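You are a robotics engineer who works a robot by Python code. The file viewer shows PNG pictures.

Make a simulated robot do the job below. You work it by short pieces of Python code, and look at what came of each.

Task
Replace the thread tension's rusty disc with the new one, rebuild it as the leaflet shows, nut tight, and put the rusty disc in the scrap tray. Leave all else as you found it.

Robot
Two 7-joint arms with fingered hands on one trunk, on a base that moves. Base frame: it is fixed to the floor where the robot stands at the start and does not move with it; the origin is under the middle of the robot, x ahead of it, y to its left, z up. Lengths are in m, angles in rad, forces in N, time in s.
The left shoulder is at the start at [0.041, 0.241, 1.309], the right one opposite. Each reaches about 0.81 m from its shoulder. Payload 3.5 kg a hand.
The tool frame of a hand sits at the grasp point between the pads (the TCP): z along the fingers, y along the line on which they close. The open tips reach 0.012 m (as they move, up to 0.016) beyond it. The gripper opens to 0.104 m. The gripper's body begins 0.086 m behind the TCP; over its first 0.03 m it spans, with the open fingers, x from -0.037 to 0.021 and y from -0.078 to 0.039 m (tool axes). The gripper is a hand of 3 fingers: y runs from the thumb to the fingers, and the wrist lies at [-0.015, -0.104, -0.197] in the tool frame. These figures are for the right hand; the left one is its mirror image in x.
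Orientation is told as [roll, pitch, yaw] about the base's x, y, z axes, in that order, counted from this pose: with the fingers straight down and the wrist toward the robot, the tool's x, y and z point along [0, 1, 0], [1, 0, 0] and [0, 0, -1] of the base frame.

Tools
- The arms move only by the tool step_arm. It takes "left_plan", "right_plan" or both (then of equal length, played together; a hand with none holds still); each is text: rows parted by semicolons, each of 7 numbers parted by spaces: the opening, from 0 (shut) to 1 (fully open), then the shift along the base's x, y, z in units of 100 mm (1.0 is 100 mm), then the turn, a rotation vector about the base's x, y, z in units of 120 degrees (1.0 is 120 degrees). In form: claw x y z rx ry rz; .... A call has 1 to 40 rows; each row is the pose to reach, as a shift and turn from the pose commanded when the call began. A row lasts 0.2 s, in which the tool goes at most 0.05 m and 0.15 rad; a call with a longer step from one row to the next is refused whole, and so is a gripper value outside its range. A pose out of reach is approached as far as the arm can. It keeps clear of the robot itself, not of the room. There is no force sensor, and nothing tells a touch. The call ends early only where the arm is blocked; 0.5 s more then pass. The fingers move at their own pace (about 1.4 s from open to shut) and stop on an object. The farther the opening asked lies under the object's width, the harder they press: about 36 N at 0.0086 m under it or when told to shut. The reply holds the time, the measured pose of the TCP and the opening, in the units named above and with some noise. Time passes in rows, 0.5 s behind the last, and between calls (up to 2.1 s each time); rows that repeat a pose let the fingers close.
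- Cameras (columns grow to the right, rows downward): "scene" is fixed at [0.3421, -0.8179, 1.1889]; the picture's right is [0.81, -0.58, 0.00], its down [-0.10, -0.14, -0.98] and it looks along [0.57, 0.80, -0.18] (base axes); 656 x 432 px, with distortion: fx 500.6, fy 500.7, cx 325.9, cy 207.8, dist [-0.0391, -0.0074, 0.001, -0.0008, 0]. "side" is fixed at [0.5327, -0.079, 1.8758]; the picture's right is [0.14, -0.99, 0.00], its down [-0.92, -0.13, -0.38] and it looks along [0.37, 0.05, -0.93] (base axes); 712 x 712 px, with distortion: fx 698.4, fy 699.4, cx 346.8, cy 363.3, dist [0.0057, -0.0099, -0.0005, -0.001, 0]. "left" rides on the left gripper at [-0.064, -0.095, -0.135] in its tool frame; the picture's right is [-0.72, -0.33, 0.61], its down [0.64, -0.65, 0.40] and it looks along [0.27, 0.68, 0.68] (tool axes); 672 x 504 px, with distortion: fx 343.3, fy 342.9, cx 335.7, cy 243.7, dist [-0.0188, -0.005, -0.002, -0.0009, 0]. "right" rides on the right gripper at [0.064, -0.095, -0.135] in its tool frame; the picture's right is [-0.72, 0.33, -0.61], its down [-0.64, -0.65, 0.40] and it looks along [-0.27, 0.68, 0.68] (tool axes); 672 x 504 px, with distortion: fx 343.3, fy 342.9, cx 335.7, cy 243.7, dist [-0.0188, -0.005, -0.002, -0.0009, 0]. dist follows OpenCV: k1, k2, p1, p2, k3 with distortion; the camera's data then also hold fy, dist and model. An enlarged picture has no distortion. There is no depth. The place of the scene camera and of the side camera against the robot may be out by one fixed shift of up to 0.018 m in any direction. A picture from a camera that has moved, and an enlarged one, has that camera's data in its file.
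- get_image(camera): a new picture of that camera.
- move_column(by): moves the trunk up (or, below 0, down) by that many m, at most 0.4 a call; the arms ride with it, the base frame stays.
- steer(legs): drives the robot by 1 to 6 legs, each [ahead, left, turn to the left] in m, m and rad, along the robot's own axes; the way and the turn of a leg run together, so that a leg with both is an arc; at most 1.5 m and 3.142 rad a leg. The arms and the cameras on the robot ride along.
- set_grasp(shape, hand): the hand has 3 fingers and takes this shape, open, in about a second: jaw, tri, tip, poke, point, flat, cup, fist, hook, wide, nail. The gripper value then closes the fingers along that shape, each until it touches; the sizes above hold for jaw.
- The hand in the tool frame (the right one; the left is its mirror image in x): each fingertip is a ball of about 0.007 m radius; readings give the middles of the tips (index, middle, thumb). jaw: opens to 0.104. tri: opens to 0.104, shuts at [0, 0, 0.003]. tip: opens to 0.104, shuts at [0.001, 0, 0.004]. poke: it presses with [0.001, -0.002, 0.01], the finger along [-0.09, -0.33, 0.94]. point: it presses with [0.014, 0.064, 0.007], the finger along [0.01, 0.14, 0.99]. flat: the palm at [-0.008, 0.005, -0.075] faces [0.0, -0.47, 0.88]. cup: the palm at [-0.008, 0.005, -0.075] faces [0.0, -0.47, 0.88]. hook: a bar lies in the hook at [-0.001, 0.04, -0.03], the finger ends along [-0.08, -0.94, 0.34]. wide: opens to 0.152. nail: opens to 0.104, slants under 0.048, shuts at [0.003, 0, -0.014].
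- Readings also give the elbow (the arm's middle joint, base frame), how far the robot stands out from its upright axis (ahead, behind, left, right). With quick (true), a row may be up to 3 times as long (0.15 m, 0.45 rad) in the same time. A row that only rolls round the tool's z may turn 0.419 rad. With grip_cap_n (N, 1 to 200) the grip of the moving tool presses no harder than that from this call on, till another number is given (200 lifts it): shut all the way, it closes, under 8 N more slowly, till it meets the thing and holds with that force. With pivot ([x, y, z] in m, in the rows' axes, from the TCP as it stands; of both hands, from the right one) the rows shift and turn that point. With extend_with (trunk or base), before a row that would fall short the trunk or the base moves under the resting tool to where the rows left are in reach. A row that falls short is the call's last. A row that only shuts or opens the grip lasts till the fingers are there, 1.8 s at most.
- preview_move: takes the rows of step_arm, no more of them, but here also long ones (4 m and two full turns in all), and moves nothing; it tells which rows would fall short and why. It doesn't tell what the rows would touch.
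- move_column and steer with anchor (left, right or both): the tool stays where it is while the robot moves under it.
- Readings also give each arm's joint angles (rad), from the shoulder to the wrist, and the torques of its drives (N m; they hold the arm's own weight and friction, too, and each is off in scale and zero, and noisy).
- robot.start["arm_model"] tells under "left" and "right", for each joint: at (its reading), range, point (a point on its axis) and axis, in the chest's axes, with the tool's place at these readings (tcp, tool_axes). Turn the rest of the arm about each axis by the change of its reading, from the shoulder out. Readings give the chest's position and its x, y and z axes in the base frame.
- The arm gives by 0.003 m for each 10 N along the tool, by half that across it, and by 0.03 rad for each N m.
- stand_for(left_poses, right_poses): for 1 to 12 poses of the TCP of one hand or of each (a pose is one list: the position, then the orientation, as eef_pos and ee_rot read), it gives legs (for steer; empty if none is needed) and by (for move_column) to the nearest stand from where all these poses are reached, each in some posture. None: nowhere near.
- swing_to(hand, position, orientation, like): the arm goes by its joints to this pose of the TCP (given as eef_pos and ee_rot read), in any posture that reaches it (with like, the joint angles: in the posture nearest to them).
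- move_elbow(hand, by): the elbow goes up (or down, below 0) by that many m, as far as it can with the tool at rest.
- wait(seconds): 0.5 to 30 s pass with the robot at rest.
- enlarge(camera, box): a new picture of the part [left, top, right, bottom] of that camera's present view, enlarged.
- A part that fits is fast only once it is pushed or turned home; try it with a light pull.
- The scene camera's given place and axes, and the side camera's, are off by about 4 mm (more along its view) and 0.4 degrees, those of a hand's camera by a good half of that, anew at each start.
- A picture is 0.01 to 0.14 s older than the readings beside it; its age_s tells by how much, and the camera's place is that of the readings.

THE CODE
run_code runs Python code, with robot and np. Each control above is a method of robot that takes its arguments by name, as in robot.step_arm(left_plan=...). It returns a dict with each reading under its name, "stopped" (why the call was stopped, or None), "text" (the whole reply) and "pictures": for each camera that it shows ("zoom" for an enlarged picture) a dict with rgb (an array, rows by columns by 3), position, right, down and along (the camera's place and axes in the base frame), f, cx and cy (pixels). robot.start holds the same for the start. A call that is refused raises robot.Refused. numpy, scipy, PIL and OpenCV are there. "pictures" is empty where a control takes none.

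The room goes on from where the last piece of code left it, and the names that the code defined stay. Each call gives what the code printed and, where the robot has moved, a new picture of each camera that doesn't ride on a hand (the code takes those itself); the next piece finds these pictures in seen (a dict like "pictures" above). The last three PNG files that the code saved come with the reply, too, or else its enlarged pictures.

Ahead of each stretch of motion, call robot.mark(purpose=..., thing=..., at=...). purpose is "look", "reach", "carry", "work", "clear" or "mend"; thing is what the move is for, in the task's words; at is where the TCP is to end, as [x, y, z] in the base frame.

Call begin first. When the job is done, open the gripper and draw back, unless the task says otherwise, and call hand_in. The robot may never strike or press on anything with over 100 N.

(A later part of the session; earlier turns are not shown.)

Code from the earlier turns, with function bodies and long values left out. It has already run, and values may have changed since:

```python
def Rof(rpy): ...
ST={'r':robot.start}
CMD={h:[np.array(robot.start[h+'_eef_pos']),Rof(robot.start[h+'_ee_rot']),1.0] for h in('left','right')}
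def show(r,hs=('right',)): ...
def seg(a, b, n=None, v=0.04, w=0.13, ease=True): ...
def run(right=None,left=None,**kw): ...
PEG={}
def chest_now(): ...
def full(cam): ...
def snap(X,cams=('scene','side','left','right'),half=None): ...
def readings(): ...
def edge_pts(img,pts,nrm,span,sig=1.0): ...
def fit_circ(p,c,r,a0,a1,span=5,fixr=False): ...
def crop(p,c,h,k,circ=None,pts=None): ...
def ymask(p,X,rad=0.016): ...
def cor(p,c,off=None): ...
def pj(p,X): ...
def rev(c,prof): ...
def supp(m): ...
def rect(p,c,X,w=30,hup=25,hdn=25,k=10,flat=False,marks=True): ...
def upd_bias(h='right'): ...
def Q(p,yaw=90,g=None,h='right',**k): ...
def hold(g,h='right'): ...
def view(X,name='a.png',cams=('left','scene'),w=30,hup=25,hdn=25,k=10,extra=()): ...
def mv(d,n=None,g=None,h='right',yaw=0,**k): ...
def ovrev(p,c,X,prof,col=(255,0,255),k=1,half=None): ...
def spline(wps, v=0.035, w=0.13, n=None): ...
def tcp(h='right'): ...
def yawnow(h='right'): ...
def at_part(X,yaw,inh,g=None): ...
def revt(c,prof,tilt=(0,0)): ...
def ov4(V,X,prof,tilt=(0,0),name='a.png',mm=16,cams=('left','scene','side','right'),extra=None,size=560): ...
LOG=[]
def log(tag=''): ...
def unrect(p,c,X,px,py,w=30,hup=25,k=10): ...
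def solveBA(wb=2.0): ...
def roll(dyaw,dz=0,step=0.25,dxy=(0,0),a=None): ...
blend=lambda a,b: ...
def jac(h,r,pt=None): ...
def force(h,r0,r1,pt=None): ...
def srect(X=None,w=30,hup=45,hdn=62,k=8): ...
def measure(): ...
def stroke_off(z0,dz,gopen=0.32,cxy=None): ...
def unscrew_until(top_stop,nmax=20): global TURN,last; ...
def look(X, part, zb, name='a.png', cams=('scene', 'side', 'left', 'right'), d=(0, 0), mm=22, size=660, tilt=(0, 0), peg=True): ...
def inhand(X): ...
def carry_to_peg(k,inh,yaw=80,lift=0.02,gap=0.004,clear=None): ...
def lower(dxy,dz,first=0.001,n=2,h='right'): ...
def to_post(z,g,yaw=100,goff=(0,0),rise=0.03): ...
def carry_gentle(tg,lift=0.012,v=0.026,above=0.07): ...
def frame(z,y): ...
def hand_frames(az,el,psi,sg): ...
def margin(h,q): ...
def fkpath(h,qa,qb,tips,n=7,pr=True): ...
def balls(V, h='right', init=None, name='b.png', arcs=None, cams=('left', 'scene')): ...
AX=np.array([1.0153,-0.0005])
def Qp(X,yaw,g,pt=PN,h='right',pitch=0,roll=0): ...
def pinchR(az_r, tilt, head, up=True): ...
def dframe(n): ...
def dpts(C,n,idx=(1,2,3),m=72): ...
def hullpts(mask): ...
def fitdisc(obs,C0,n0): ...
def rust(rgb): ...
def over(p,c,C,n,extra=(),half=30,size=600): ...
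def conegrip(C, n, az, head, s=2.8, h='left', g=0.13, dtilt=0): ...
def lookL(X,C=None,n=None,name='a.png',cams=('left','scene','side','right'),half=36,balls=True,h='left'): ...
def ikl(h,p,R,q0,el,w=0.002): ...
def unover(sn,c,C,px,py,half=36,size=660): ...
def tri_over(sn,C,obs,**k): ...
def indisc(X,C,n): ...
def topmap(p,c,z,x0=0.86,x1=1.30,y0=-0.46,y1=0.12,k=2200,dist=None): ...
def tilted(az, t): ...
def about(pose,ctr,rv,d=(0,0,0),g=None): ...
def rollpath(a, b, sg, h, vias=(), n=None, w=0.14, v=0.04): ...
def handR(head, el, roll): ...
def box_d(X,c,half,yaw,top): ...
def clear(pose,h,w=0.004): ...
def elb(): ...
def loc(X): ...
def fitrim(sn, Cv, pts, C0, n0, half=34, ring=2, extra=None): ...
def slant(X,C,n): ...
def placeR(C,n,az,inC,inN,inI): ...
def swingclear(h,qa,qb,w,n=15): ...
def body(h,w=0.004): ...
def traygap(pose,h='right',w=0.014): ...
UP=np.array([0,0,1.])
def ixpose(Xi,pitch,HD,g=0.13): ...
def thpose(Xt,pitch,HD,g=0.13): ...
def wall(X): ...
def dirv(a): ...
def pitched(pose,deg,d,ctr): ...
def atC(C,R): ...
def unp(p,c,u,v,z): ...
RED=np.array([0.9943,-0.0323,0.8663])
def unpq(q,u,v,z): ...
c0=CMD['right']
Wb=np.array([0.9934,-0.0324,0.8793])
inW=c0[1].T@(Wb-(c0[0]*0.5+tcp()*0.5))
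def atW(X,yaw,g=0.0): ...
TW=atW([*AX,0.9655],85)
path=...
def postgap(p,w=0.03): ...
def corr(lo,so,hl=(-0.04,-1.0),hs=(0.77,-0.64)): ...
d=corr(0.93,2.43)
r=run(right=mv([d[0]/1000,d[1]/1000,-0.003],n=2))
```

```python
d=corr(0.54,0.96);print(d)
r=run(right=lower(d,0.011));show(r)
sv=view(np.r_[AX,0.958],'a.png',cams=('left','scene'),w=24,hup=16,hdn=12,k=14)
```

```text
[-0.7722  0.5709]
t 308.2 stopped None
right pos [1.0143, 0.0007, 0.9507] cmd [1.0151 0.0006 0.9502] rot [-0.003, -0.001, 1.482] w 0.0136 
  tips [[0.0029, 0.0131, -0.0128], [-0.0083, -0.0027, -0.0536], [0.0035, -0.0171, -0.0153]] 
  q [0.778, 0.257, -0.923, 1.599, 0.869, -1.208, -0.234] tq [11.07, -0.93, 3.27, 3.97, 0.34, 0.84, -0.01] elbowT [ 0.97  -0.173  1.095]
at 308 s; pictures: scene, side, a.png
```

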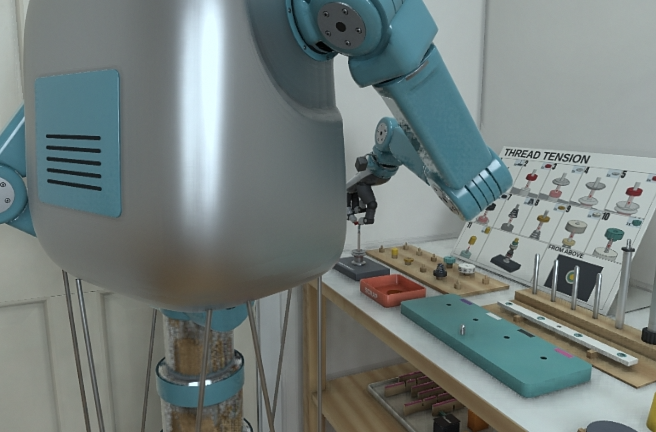

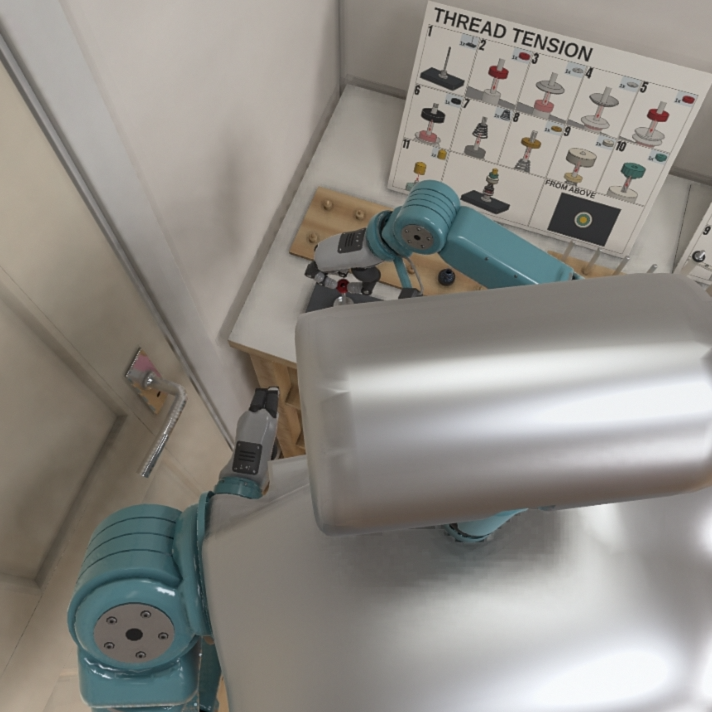

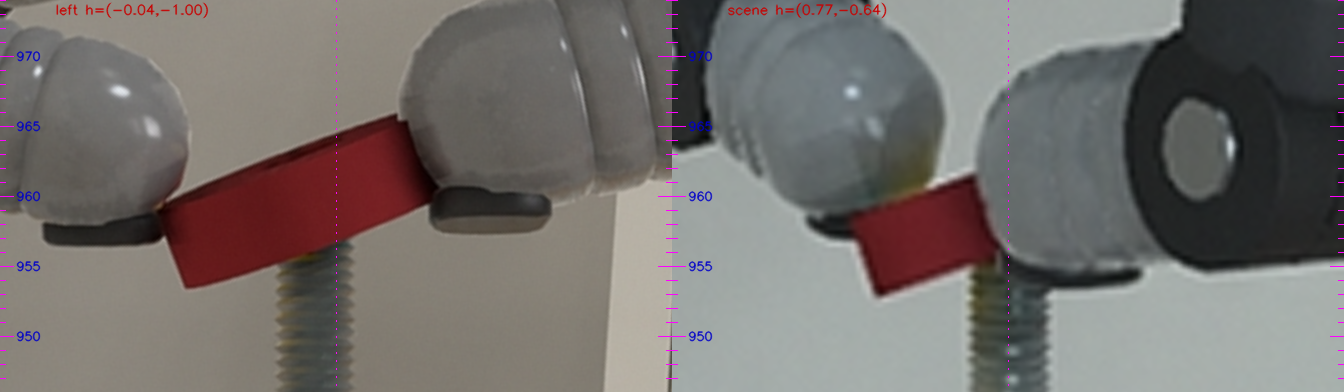

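```python
robot.mark(purpose='clear',thing='upper red washer',at=[float(x) for x in CMD['right'][0]])
r=run(right=hold(0.30));show(r)
sv=view(np.r_[AX,0.925],'a.png',cams=('left','scene'),w=32,hup=50,hdn=45,k=9)
```

```text
t 309.5 stopped None
right pos [1.0145, 0.0009, 0.9503] cmd [1.0151 0.0006 0.9502] rot [-0.003, -0.001, 1.482] w 0.0313 
  tips [[0.0016, 0.0232, -0.0133], [-0.0086, -0.0043, -0.0481], [0.0023, -0.0244, -0.0158]] 
  q [0.777, 0.258, -0.925, 1.599, 0.869, -1.206, -0.234] tq [12.36, -0.8, 3.75, 4.46, 0.27, 0.69, 0.0] elbowT [ 0.974 -0.171  1.092]
at 310 s; pictures: scene, side, a.png
```

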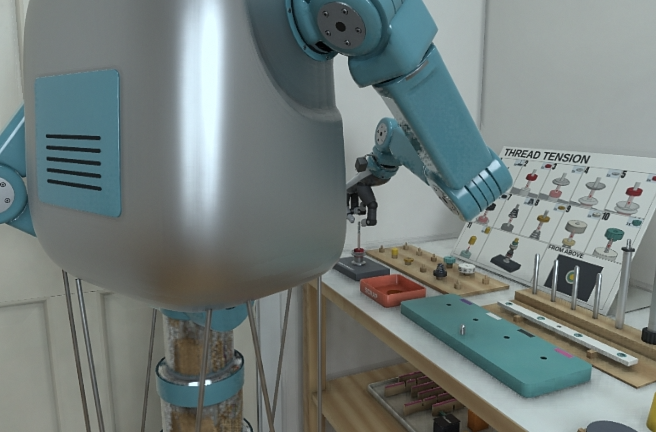

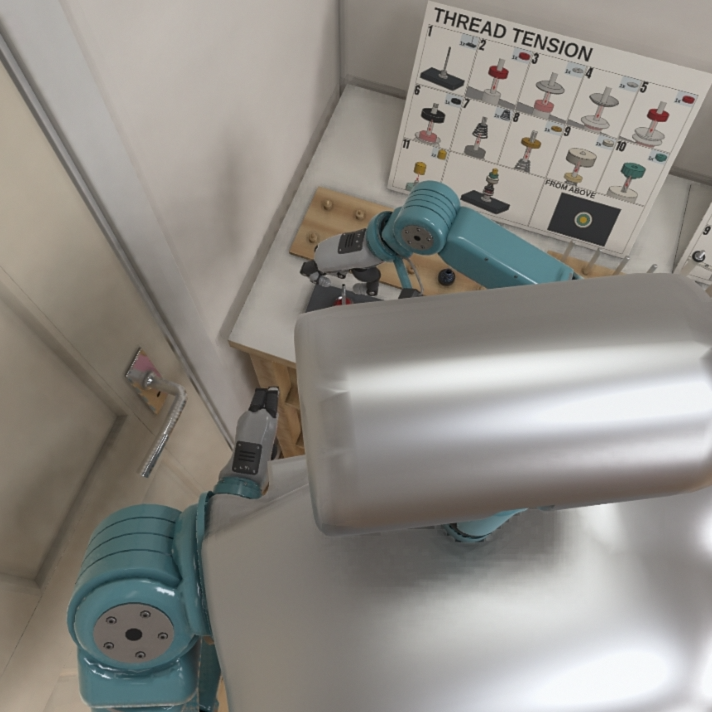

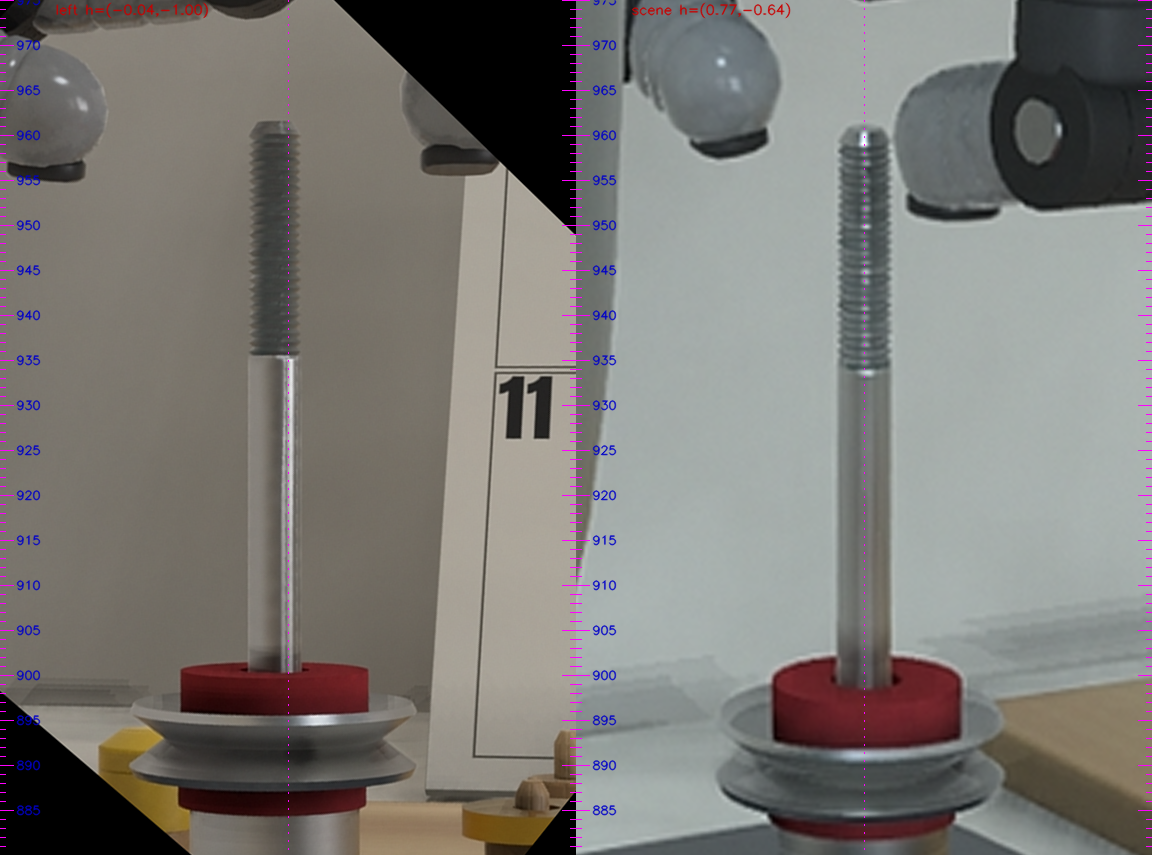

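```python
print([ (l[0],np.round(l[1],4),round(l[2])) for l in LOG][-45:])
c0=CMD['right'];n5=PEG['n5']
Hn=Q([n5[0],n5[1],0.925],80,0.5)
robot.mark(purpose='reach',thing='black washer with the spring',at=[float(n5[0]),float(n5[1]),0.875])
path=spline([c0,[c0[0]+UP*0.035,c0[1],0.4],Q([1.06,-0.08,0.985],82,0.5),Hn],v=0.045)
print(len(path))
r=run(right=path)
r=robot.set_grasp(shape='tri',hand='right');ST['r']=r;CMD['right'][2]=1.0;show(r)
sv=view(np.r_[n5[:2],0.875],'a.png',cams=('left','scene'),w=26,hup=22,hdn=20,k=13,extra=('side','right'))
```

```text
[('grip', array([1.0159, 0.0005, 0.9108]), 100), ('up', array([1.0159, 0.0005, 0.9698]), 100), ('hover', array([ 1.1034, -0.1562,  0.8885]), 80), ('down', array([ 1.103 , -0.1559,  0.8779]), 80), ('open', array([ 1.103 , -0.1559,  0.8779]), 80), ('pre', array([1.0159, 0.0008, 0.9018]), 100), ('grip', array([1.0159, 0.0008, 0.9008]), 100), ('up', array([1.0159, 0.0008, 0.9648]), 100), ('pre', array([1.0161, 0.0013, 0.8993]), 100), ('grip', array([1.0161, 0.0018, 0.9003]), 100), ('up', array([1.0161, 0.0015, 0.9153]), 100), ('up', array([ 1.0165, -0.0007,  0.9233]), 100), ('up', array([ 1.0165, -0.0004,  0.9693]), 100), ('nail', array([ 1.0165, -0.0004,  0.9693]), 100), ('pre', array([1.0159, 0.0025, 0.9555]), 100), ('tri', array([1.0159, 0.0025, 0.9555]), 100), ('pre', array([1.0161, 0.0013, 0.8943]), 100), ('pre2', array([ 1.0164, -0.0002,  0.894 ]), 100), ('grip', array([ 1.0164, -0.0002,  0.894 ]), 100), ('up', array([ 1.0164, -0.0002,  0.906 ]), 100), ('open', array([ 1.0164, -0.0002,  0.898 ]), 100), ('pre', array([ 1.016 , -0.0017,  0.8923]), 100), ('close', array([ 1.016 , -0.0017,  0.8923]), 100), ('up', array([ 1.0148, -0.0005,  0.9061]), 100), ('nail', array([ 1.0148, -0.0005,  0.9061]), 100), ('pre', array([1.0148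, 0.0003, 0.8826]), 100), ('pre2', array([ 1.0127, -0.0007,  0.8814]), 100), ('pre3', array([ 1.0127, -0.0017,  0.8814]), 100), ('close', array([ 1.0127, -0.0017,  0.8814]), 100), ('up', array([ 1.0127, -0.0017,  0.9134]), 100), ('pre', array([ 1.0125, -0.0023,  0.8767]), 100), ('pre2', array([ 1.0122, -0.0004,  0.8767]), 100), ('close', array([ 1.0122, -0.0004,  0.8767]), 100), ('scoop', array([ 1.0122, -0.0004,  0.8727]), 100), ('up', array([1.0122, 0.0004, 0.8927]), 100), ('scoop', array([ 1.0122, -0.0004,  0.8719]), 100), ('up', array([ 1.0122, -0.0011,  0.8859]), 100), ('up', array([ 1.0122, -0.0009,  0.9279]), 100), ('away', array([ 1.0614, -0.0222,  0.9979]), 95), ('pre', array([ 1.0853, -0.2283,  0.8816]), 65), ('in', array([ 1.0864, -0.2261,  0.8819]), 65), ('in', array([ 1.0867, -0.2255,  0.8828]), 65), ('close', array([ 1.0869, -0.2249,  0.8828]), 65), ('deeper', array([ 1.0879, -0.2229,  0.8825]), 65), ('lift', array([ 1.0875, -0.2236,  0.9195]), 65)]
7
t 312.3 stopped None
right pos [1.1042, -0.1573, 0.9282] cmd [ 1.1034 -0.1554  0.9258] rot [0.001, 0.0, 1.402] w 0.1 
  tips [[0.0077, 0.0575, 0.0033], [-0.0094, 0.0514, 0.0051], [0.0007, -0.0595, 0.0019]] 
  q [0.681, 0.602, -0.726, 1.564, 1.154, -1.133, -0.557] tq [11.48, 3.31, 4.21, 4.04, 0.44, 0.62, 0.0] elbowT [ 0.986 -0.278  1.107]
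at 312 s; pictures: scene, side, a.png
```

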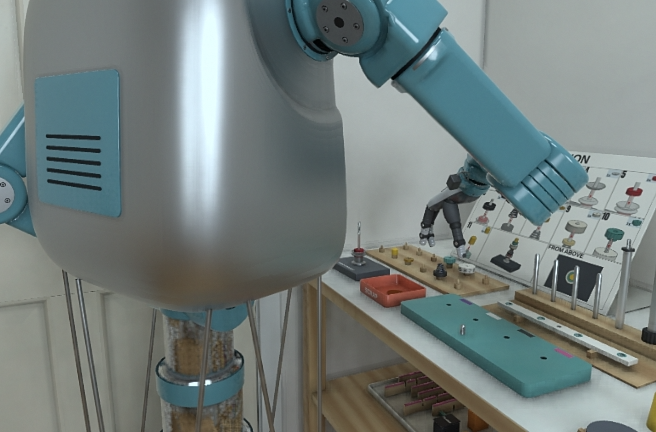

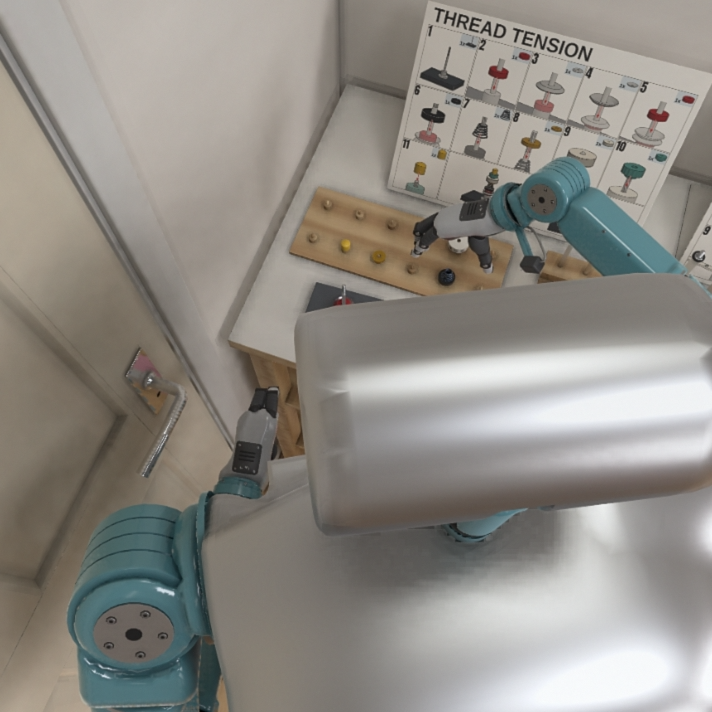

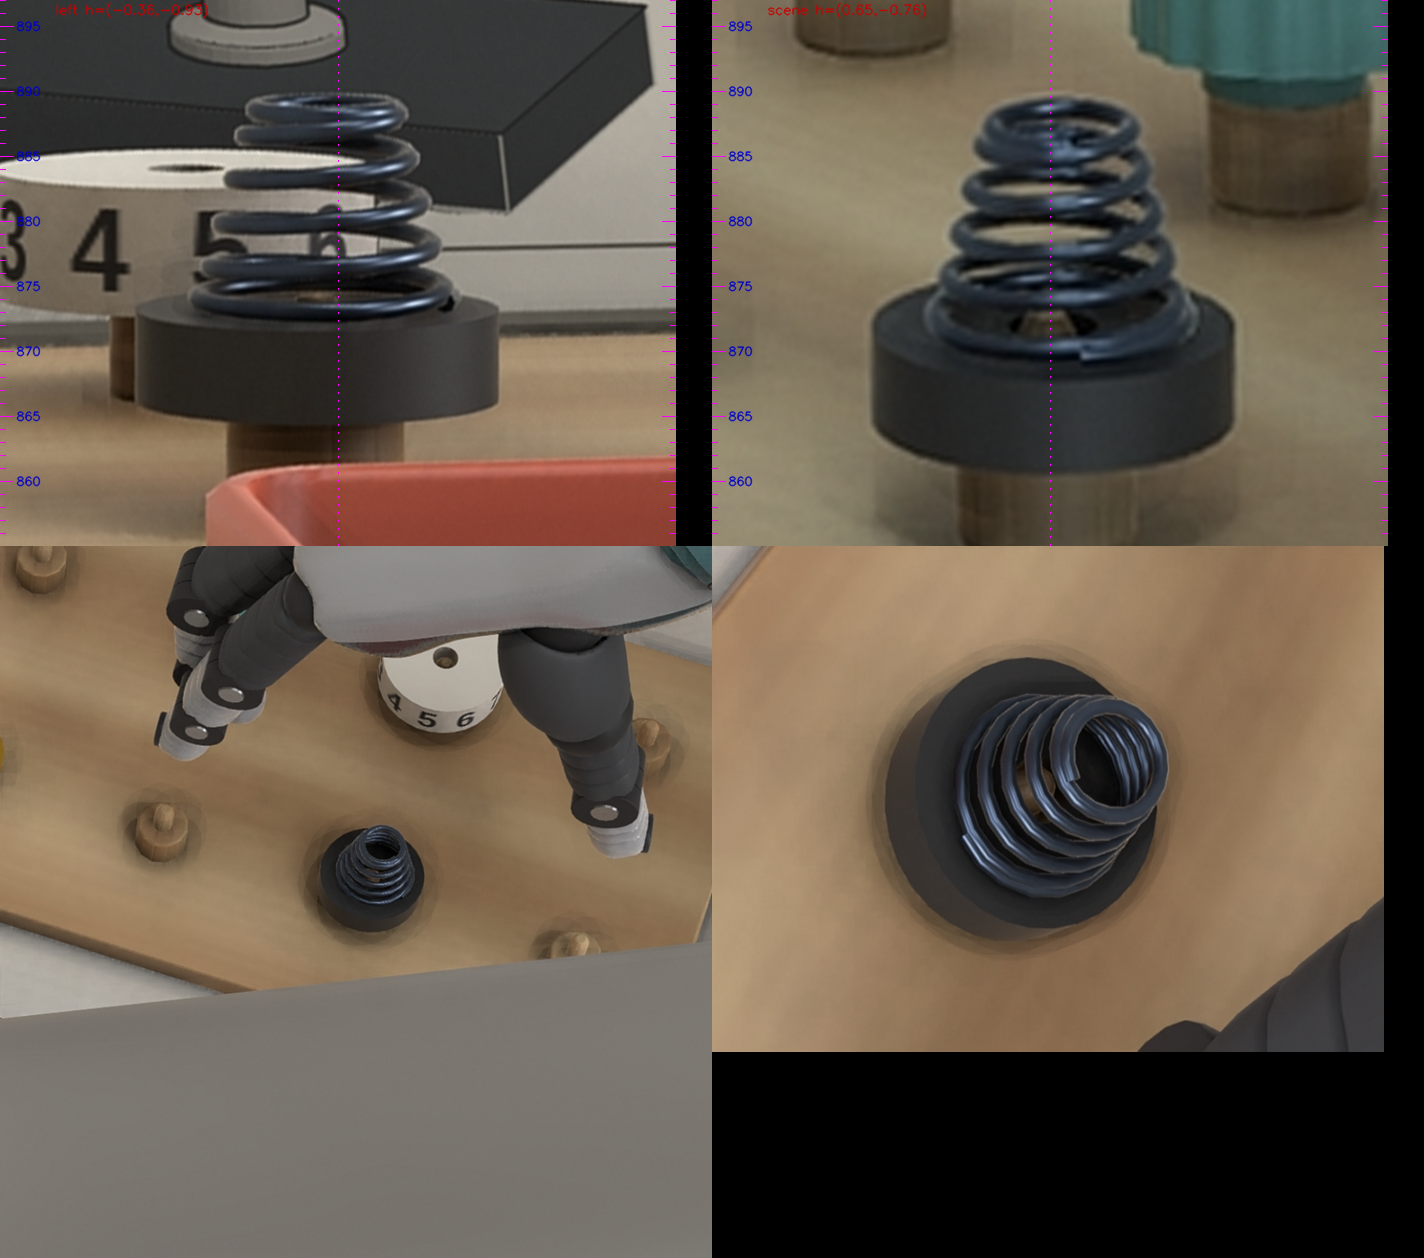

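```python
c0=CMD['right']
Gk=[np.array([1.1031,-0.1562,0.8760]),Rof(np.radians([0,0,80])),0.42]
path=seg(c0,Gk,n=5)
for i,p in enumerate(path): p[2]=max(0.42,1.0-0.16*(i+1))
r=run(right=path);log('pre')
sv=view(np.r_[n5[:2],0.873],'a.png',cams=('left','scene'),w=34,hup=20,hdn=16,k=10,extra=('side','right'))
```

```text
pre t=313.9 pos [1.1037, -0.1568, 0.8771] yaw 79.9 meas-cmd [ 0.6 -0.6  1.1] rot [-2.  3. -2.] w 44.9 tips [[7.5, 28.0, 3.8], [-8.9, 26.1, 3.7], [0.5, -31.3, 2.7]] tq [10.85, 2.9, 4.1, 4.35, 0.38, 0.66, 0.02]
at 314 s; pictures: scene, side, a.png
```

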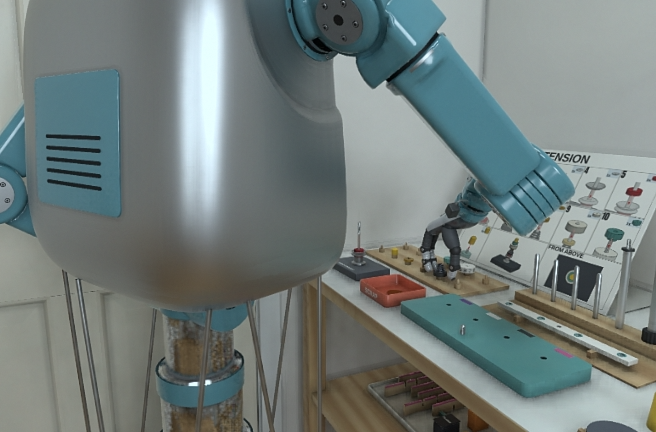

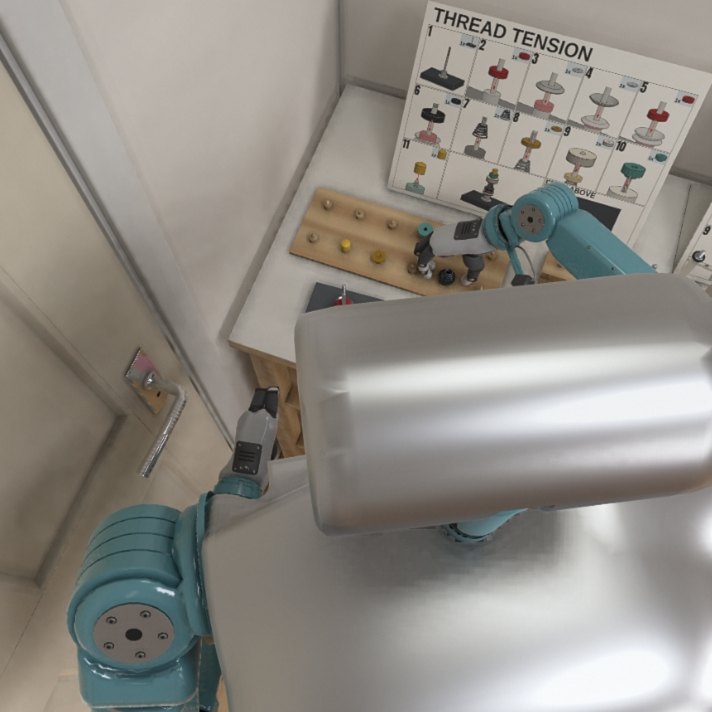

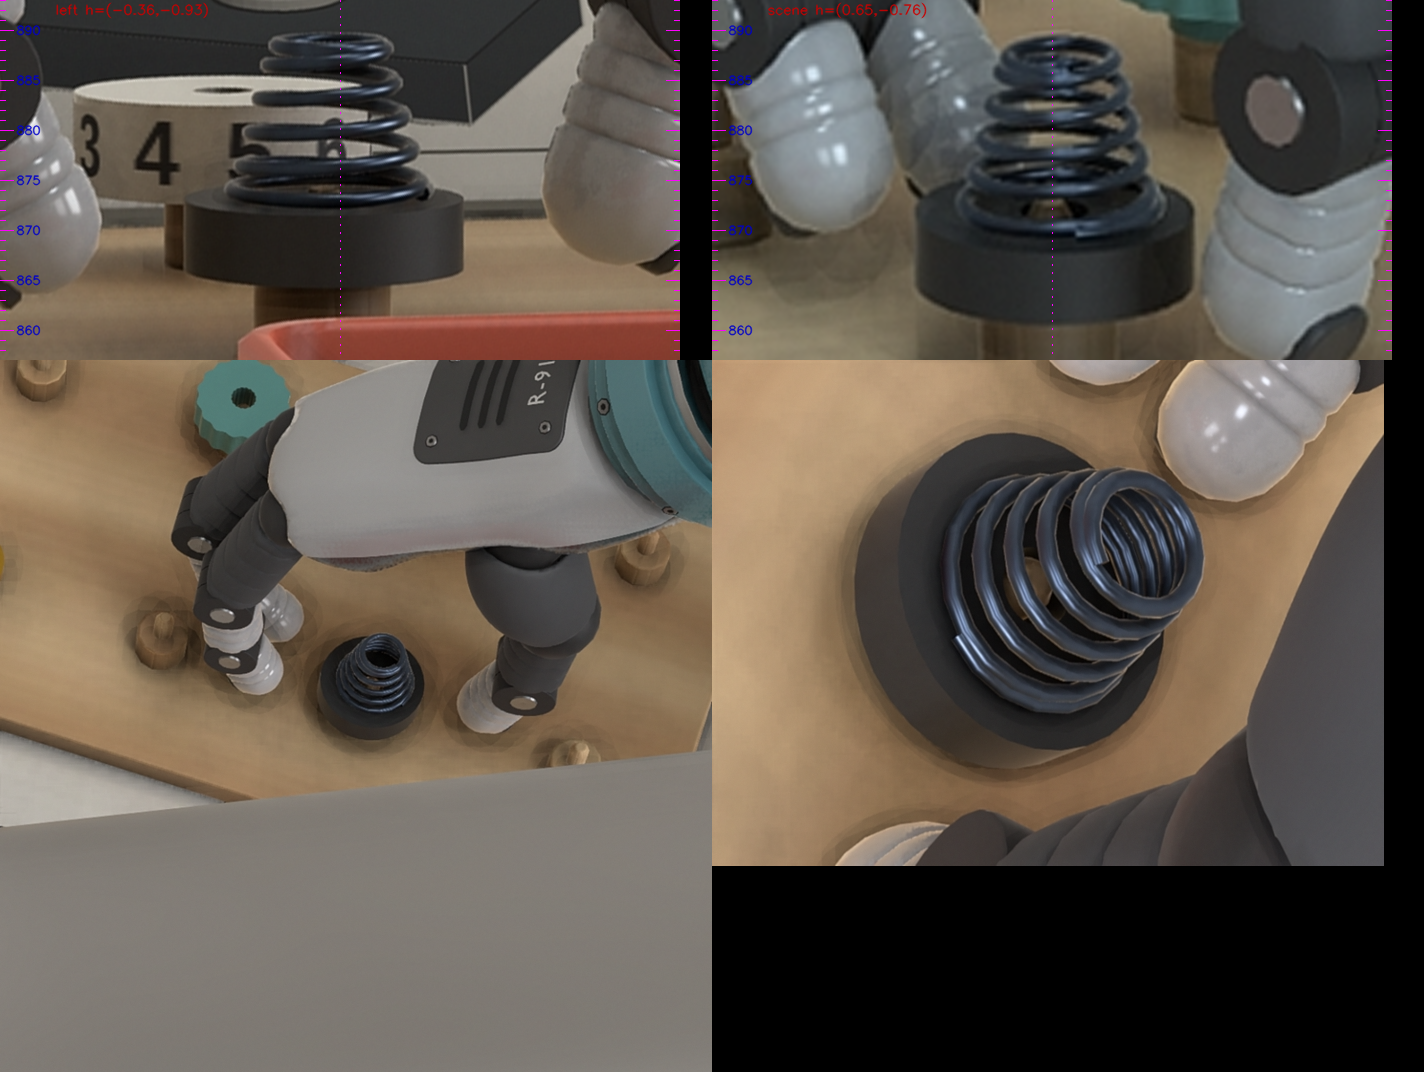

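```python
S=sv['side'];Rh=CMD['right'][1]
K=unp(S,'side',372,686-360,0.8726)
for nm,(u,v) in dict(ix=(257,668),mid=(279,617),th=(488,703)).items():
    X=unp(S,'side',u,v-360,0.872);print(nm,np.round(Rh.T@(X-K)*1000,1))
print(K)
Kr=unp(sv['right'],'right',1033-712,612-360,0.8726);print(Kr,np.round(Rh.T@(Kr-tcp())*1000,1))
```

```text
ix [ 4.  30.8  0.6]
mid [-13.   29.4   0.6]
th [ -5.  -30.8   0.6]
[ 1.1007 -0.1561  0.8726]
[ 1.1015 -0.1568  0.8726] [ 2.1 -0.4  4.5]
at 314 s; pictures: none, as the robot has not moved
```

```python
a=mv([-0.0018,0.0003,-0.0022],n=1);a+=[[a[-1][0],a[-1][1],0.0]]
r=run(right=a,grip_cap_n=10);log('grip')
robot.mark(purpose='carry',thing='black washer with the spring',at=[float(AX[0]),float(AX[1]),0.911])
c0=CMD['right']
r=run(right=[[c0[0]+UP*z,c0[1],0.0] for z in(0.003,0.010,0.017)]);log('up')
sv=view(np.r_[n5[:2],0.888],'a.png',cams=('left','scene'),w=30,hup=22,hdn=22,k=11,extra=('side','right'))
```

```text
grip t=315.6 pos [1.1022, -0.1556, 0.8748] yaw 79.9 meas-cmd [0.9 0.3 1. ] rot [-0.  3. -2.] w 20.2 tips [[8.9, 16.3, 3.7], [-9.8, 14.1, 3.7], [-0.4, -21.2, 2.9]] tq [10.91, 3.86, 3.91, 3.88, 0.4, 0.55, -0.04]
up t=316.6 pos [1.1016, -0.1559, 0.8894] yaw 79.8 meas-cmd [ 0.3  0.  -1.4] rot [-2.  1. -4.] w 19.3 tips [[8.7, 14.8, 3.5], [-7.9, 14.7, 4.2], [-0.4, -21.2, 2.9]] tq [11.7, 3.59, 4.12, 4.17, 0.53, 0.51, 0.02]
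at 317 s; pictures: scene, side, a.png
```

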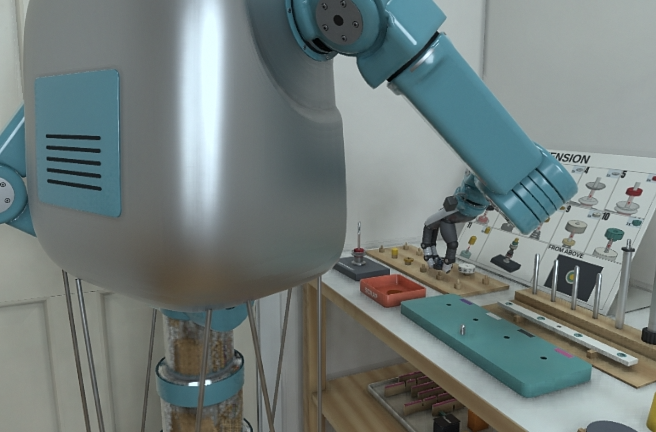

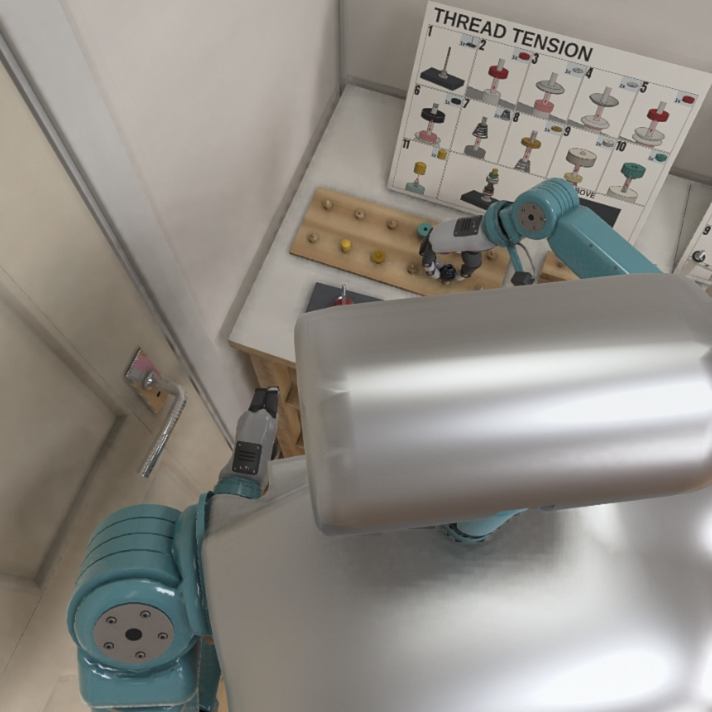

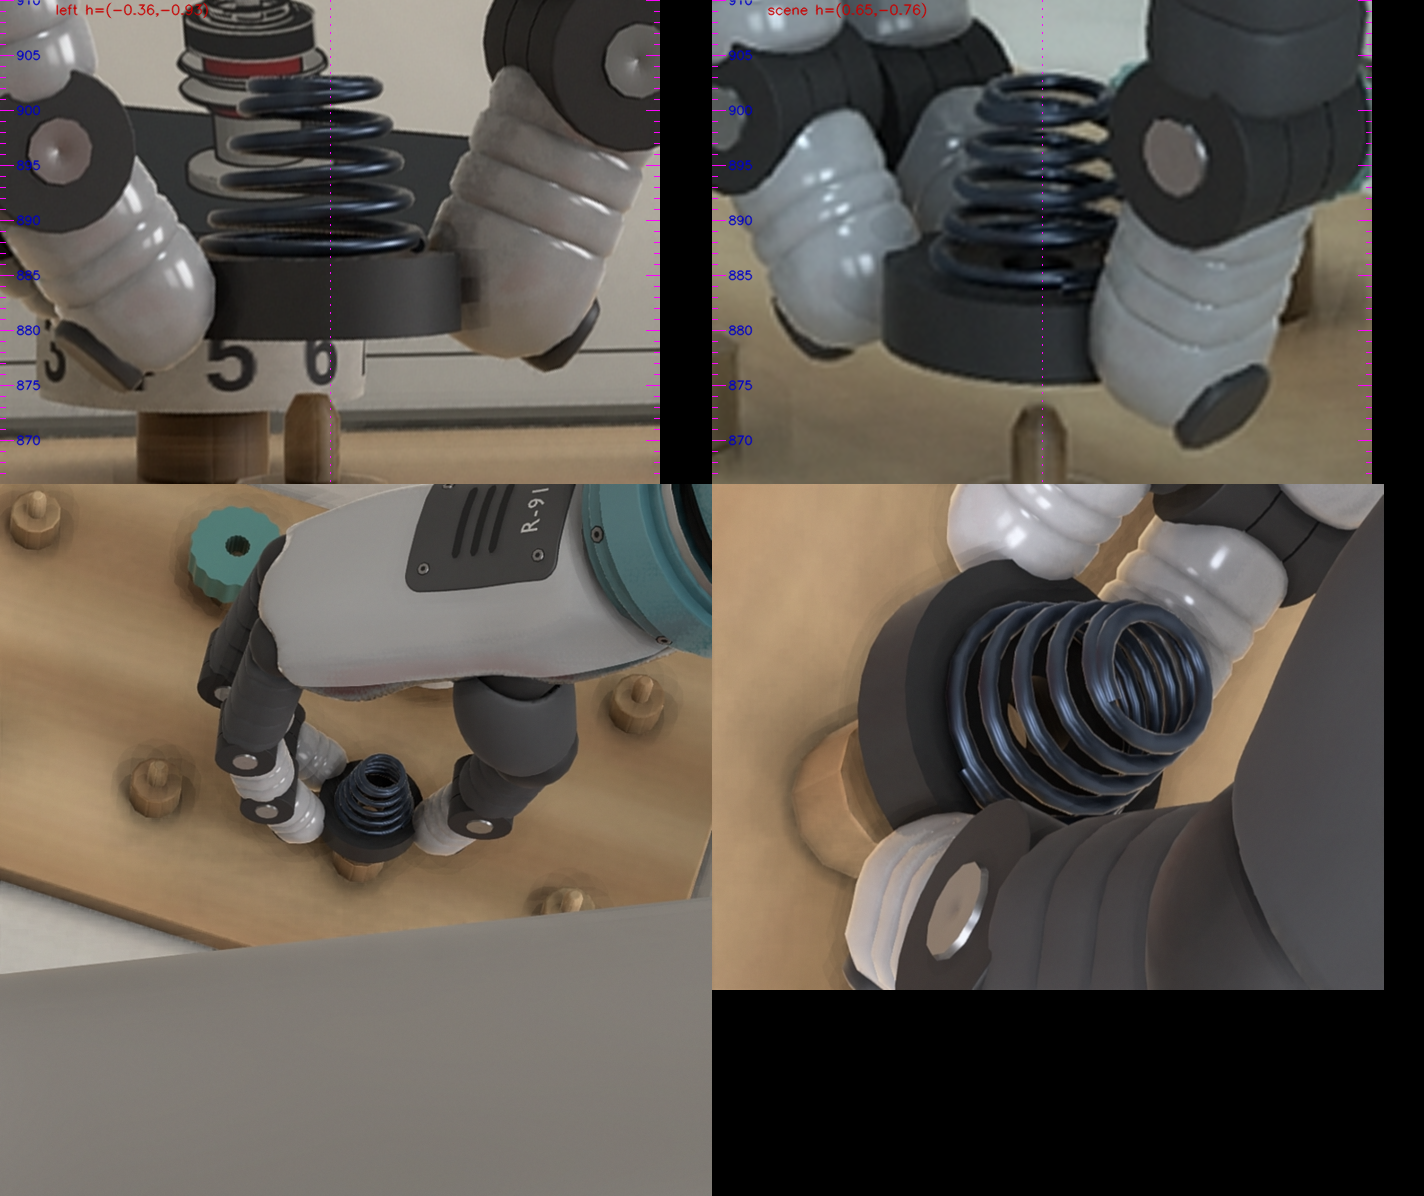

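```python
def carry_post(inb,zb,yaw,v=0.028,over_=0.020):
    # inb: part's bottom centre from the commanded TCP, base axes, as the hand stands
    c0=CMD['right'];it=c0[1].T@np.array(inb);R=Rof(np.radians([0,0,yaw]));T=[np.r_[AX,zb]-R@it,R,c0[2]]
    m=seg(c0,T,n=2,ease=False)[0]
    v1=[c0[0]+UP*0.03,c0[1],c0[2]]
    v2=[np.r_[(c0[0]*0.45+T[0]*0.55)[:2],T[0][2]+over_],m[1],c0[2]]
    v3=[T[0]+UP*over_,R,c0[2]]
    return spline([c0,v1,v2,v3,T],v=v),T
path,T=carry_post([0.0011,-0.0003,-0.0112],0.9655,85)
print(len(path));print([np.round([np.linalg.norm(p[0][:2]-AX)*1000,p[0][2]*1000-16-961],0).tolist() for p in path])
r=run(right=path);log('hover')
sv=view(np.r_[AX,0.968],'a.png',cams=('left','scene'),w=26,hup=24,hdn=14,k=13,extra=('side','right'))
```

```text
11
[[178.0, -76.0], [170.0, -56.0], [153.0, -38.0], [133.0, -22.0], [113.0, -7.0], [91.0, 6.0], [68.0, 15.0], [43.0, 20.0], [18.0, 19.0], [1.0, 10.0], [1.0, -0.0]]
hover t=319.3 pos [1.0155, -0.0018, 0.9767] yaw 84.9 meas-cmd [ 1.3 -1.5  0. ] rot [-2.  3. -2.] w 19.3 tips [[8.7, 14.8, 3.5], [-7.9, 14.7, 4.2], [-0.4, -21.2, 2.9]] tq [11.75, -0.17, 4.06, 4.46, 0.28, 0.77, 0.01]
at 319 s; pictures: scene, side, a.png
```

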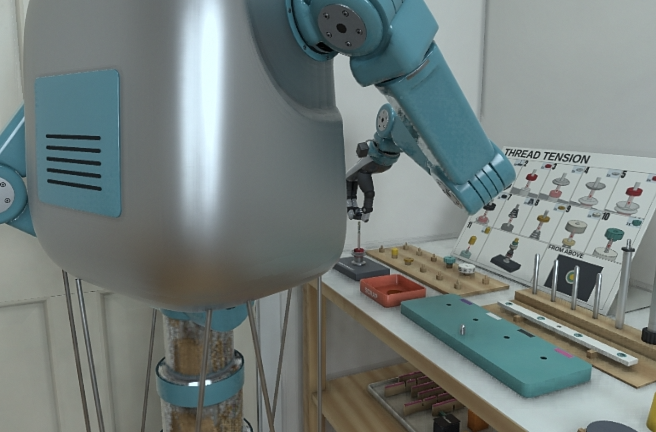

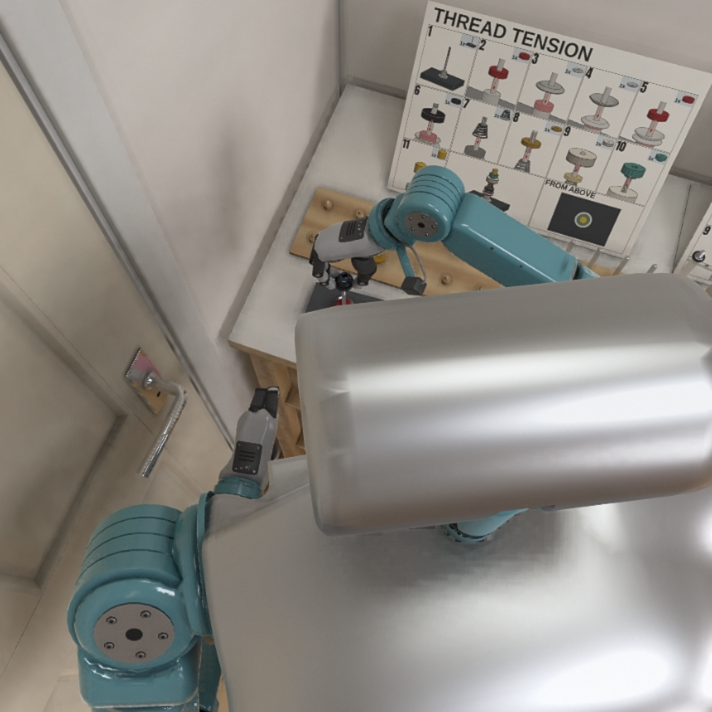

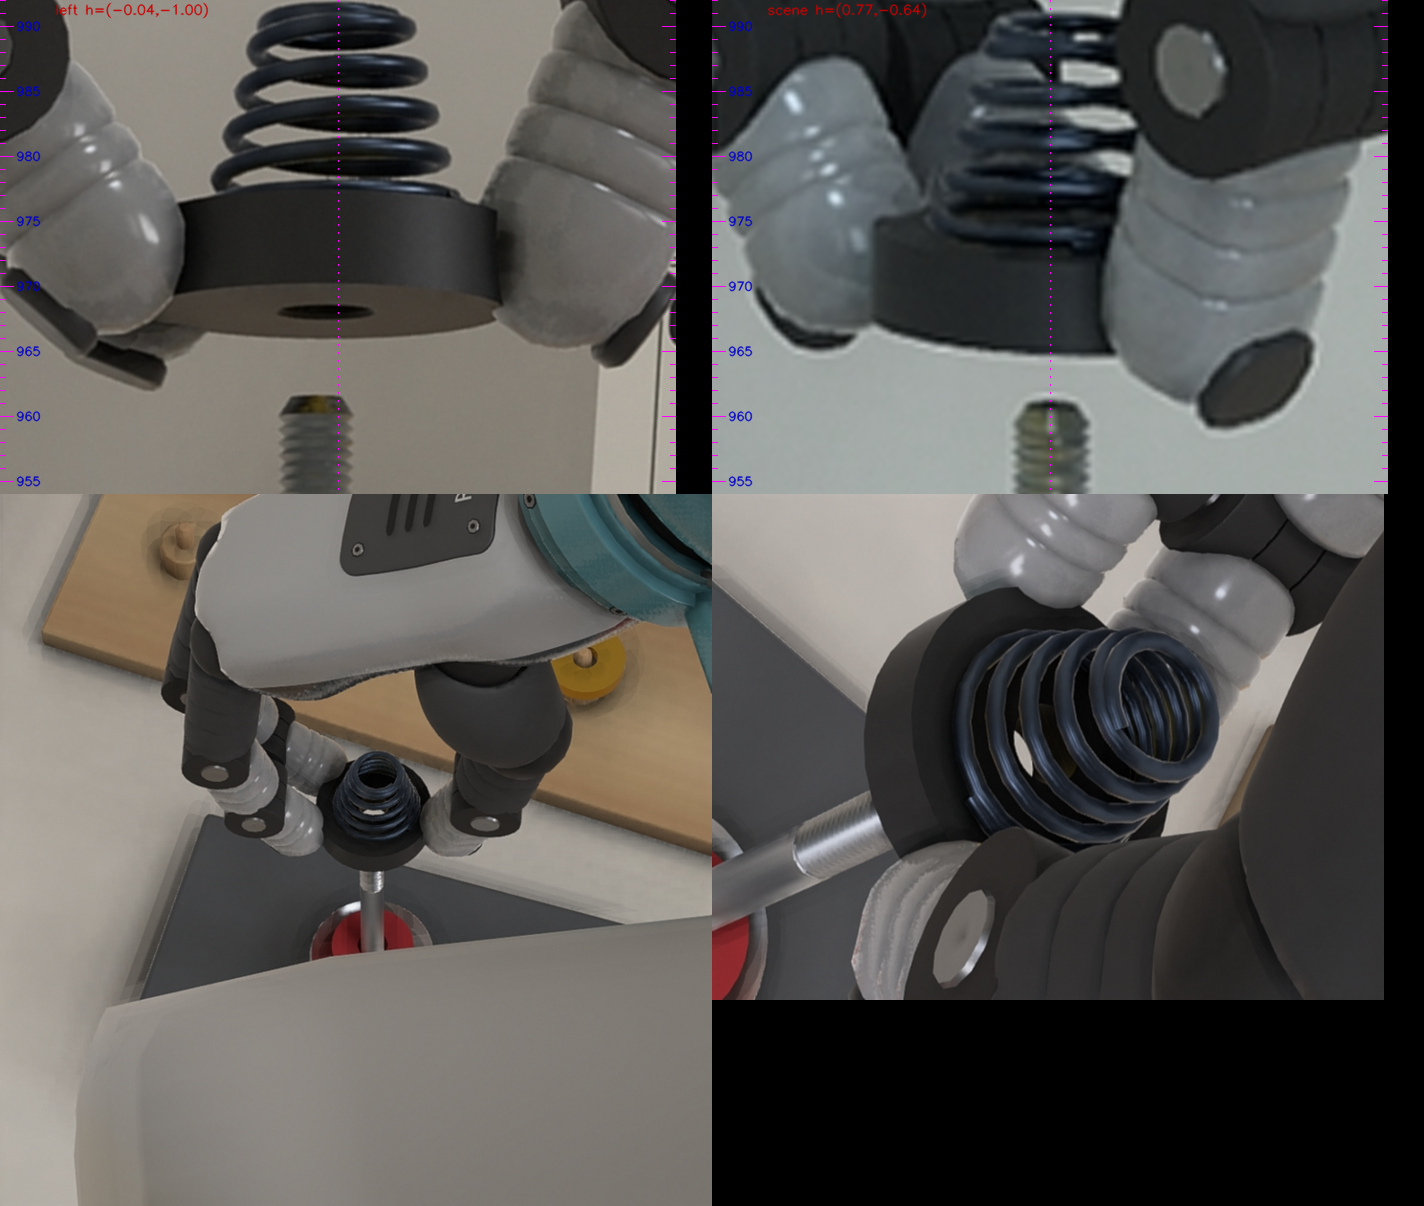

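```python
r=run(right=mv([0.0006,0.0002,-0.0045],n=2));log('hover2')
sv=view(np.r_[AX,0.964],'a.png',cams=('left','scene'),w=24,hup=14,hdn=10,k=14)
```

```text
hover2 t=320.1 pos [1.0148, 0.0011, 0.9725] yaw 84.9 meas-cmd [0.  1.2 0.3] rot [-1.  6. -3.] w 17.3 tips [[8.9, 15.7, 4.0], [-7.9, 14.7, 4.2], [1.4, -19.6, 2.6]] tq [11.76, -1.16, 3.78, 4.01, 0.2, 0.77, 0.03]
at 320 s; pictures: scene, side, a.png
```

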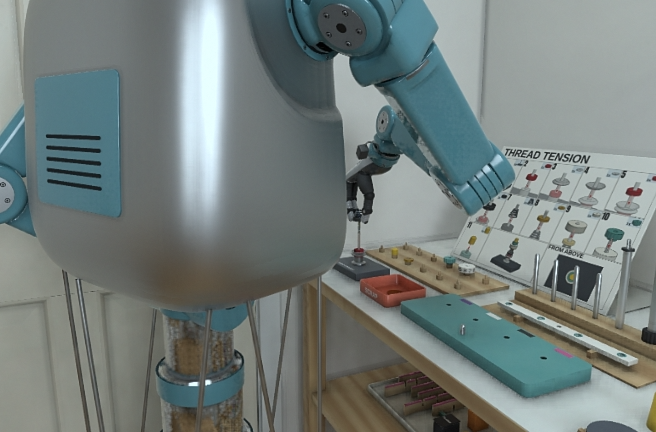

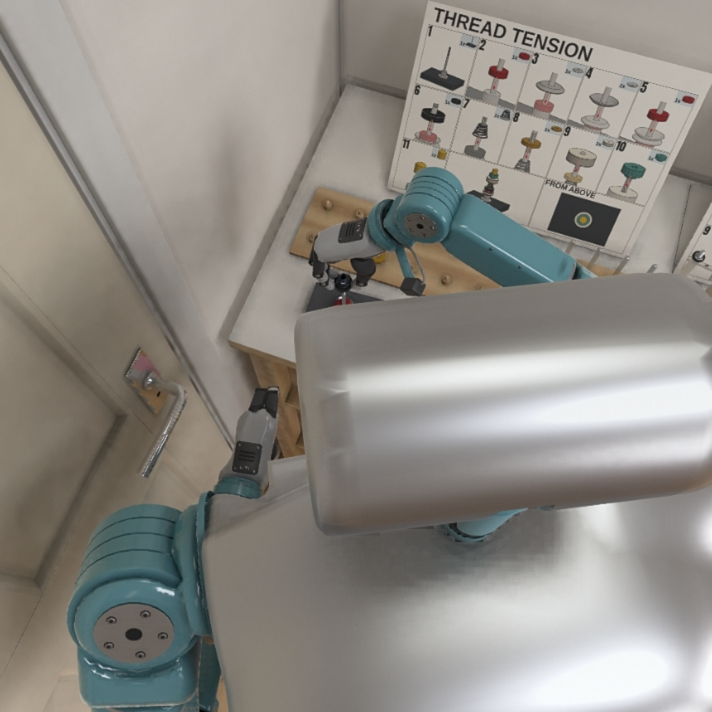

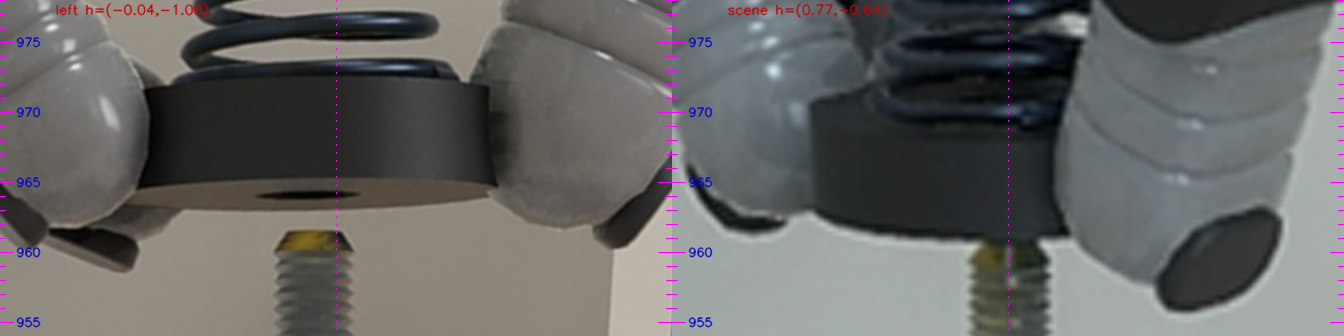

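```python
a=lower((0.2,-0.4),0.010)
a+=seg(a[-1],[a[-1][0]-UP*0.010,a[-1][1],0.0],n=2)
r=run(right=a);log('on')
sv=view(np.r_[AX,0.955],'a.png',cams=('left','scene'),w=24,hup=20,hdn=18,k=14)
```

```text
on t=321.7 pos [1.0164, 0.0001, 0.9531] yaw 84.9 meas-cmd [1.4 0.6 0.9] rot [-1.  6. -3.] w 17.3 tips [[8.9, 15.7, 4.0], [-7.9, 14.7, 4.2], [1.4, -19.6, 2.6]] tq [11.5, -1.22, 3.51, 4.14, 0.29, 0.74, 0.01]
at 322 s; pictures: scene, side, a.png
```

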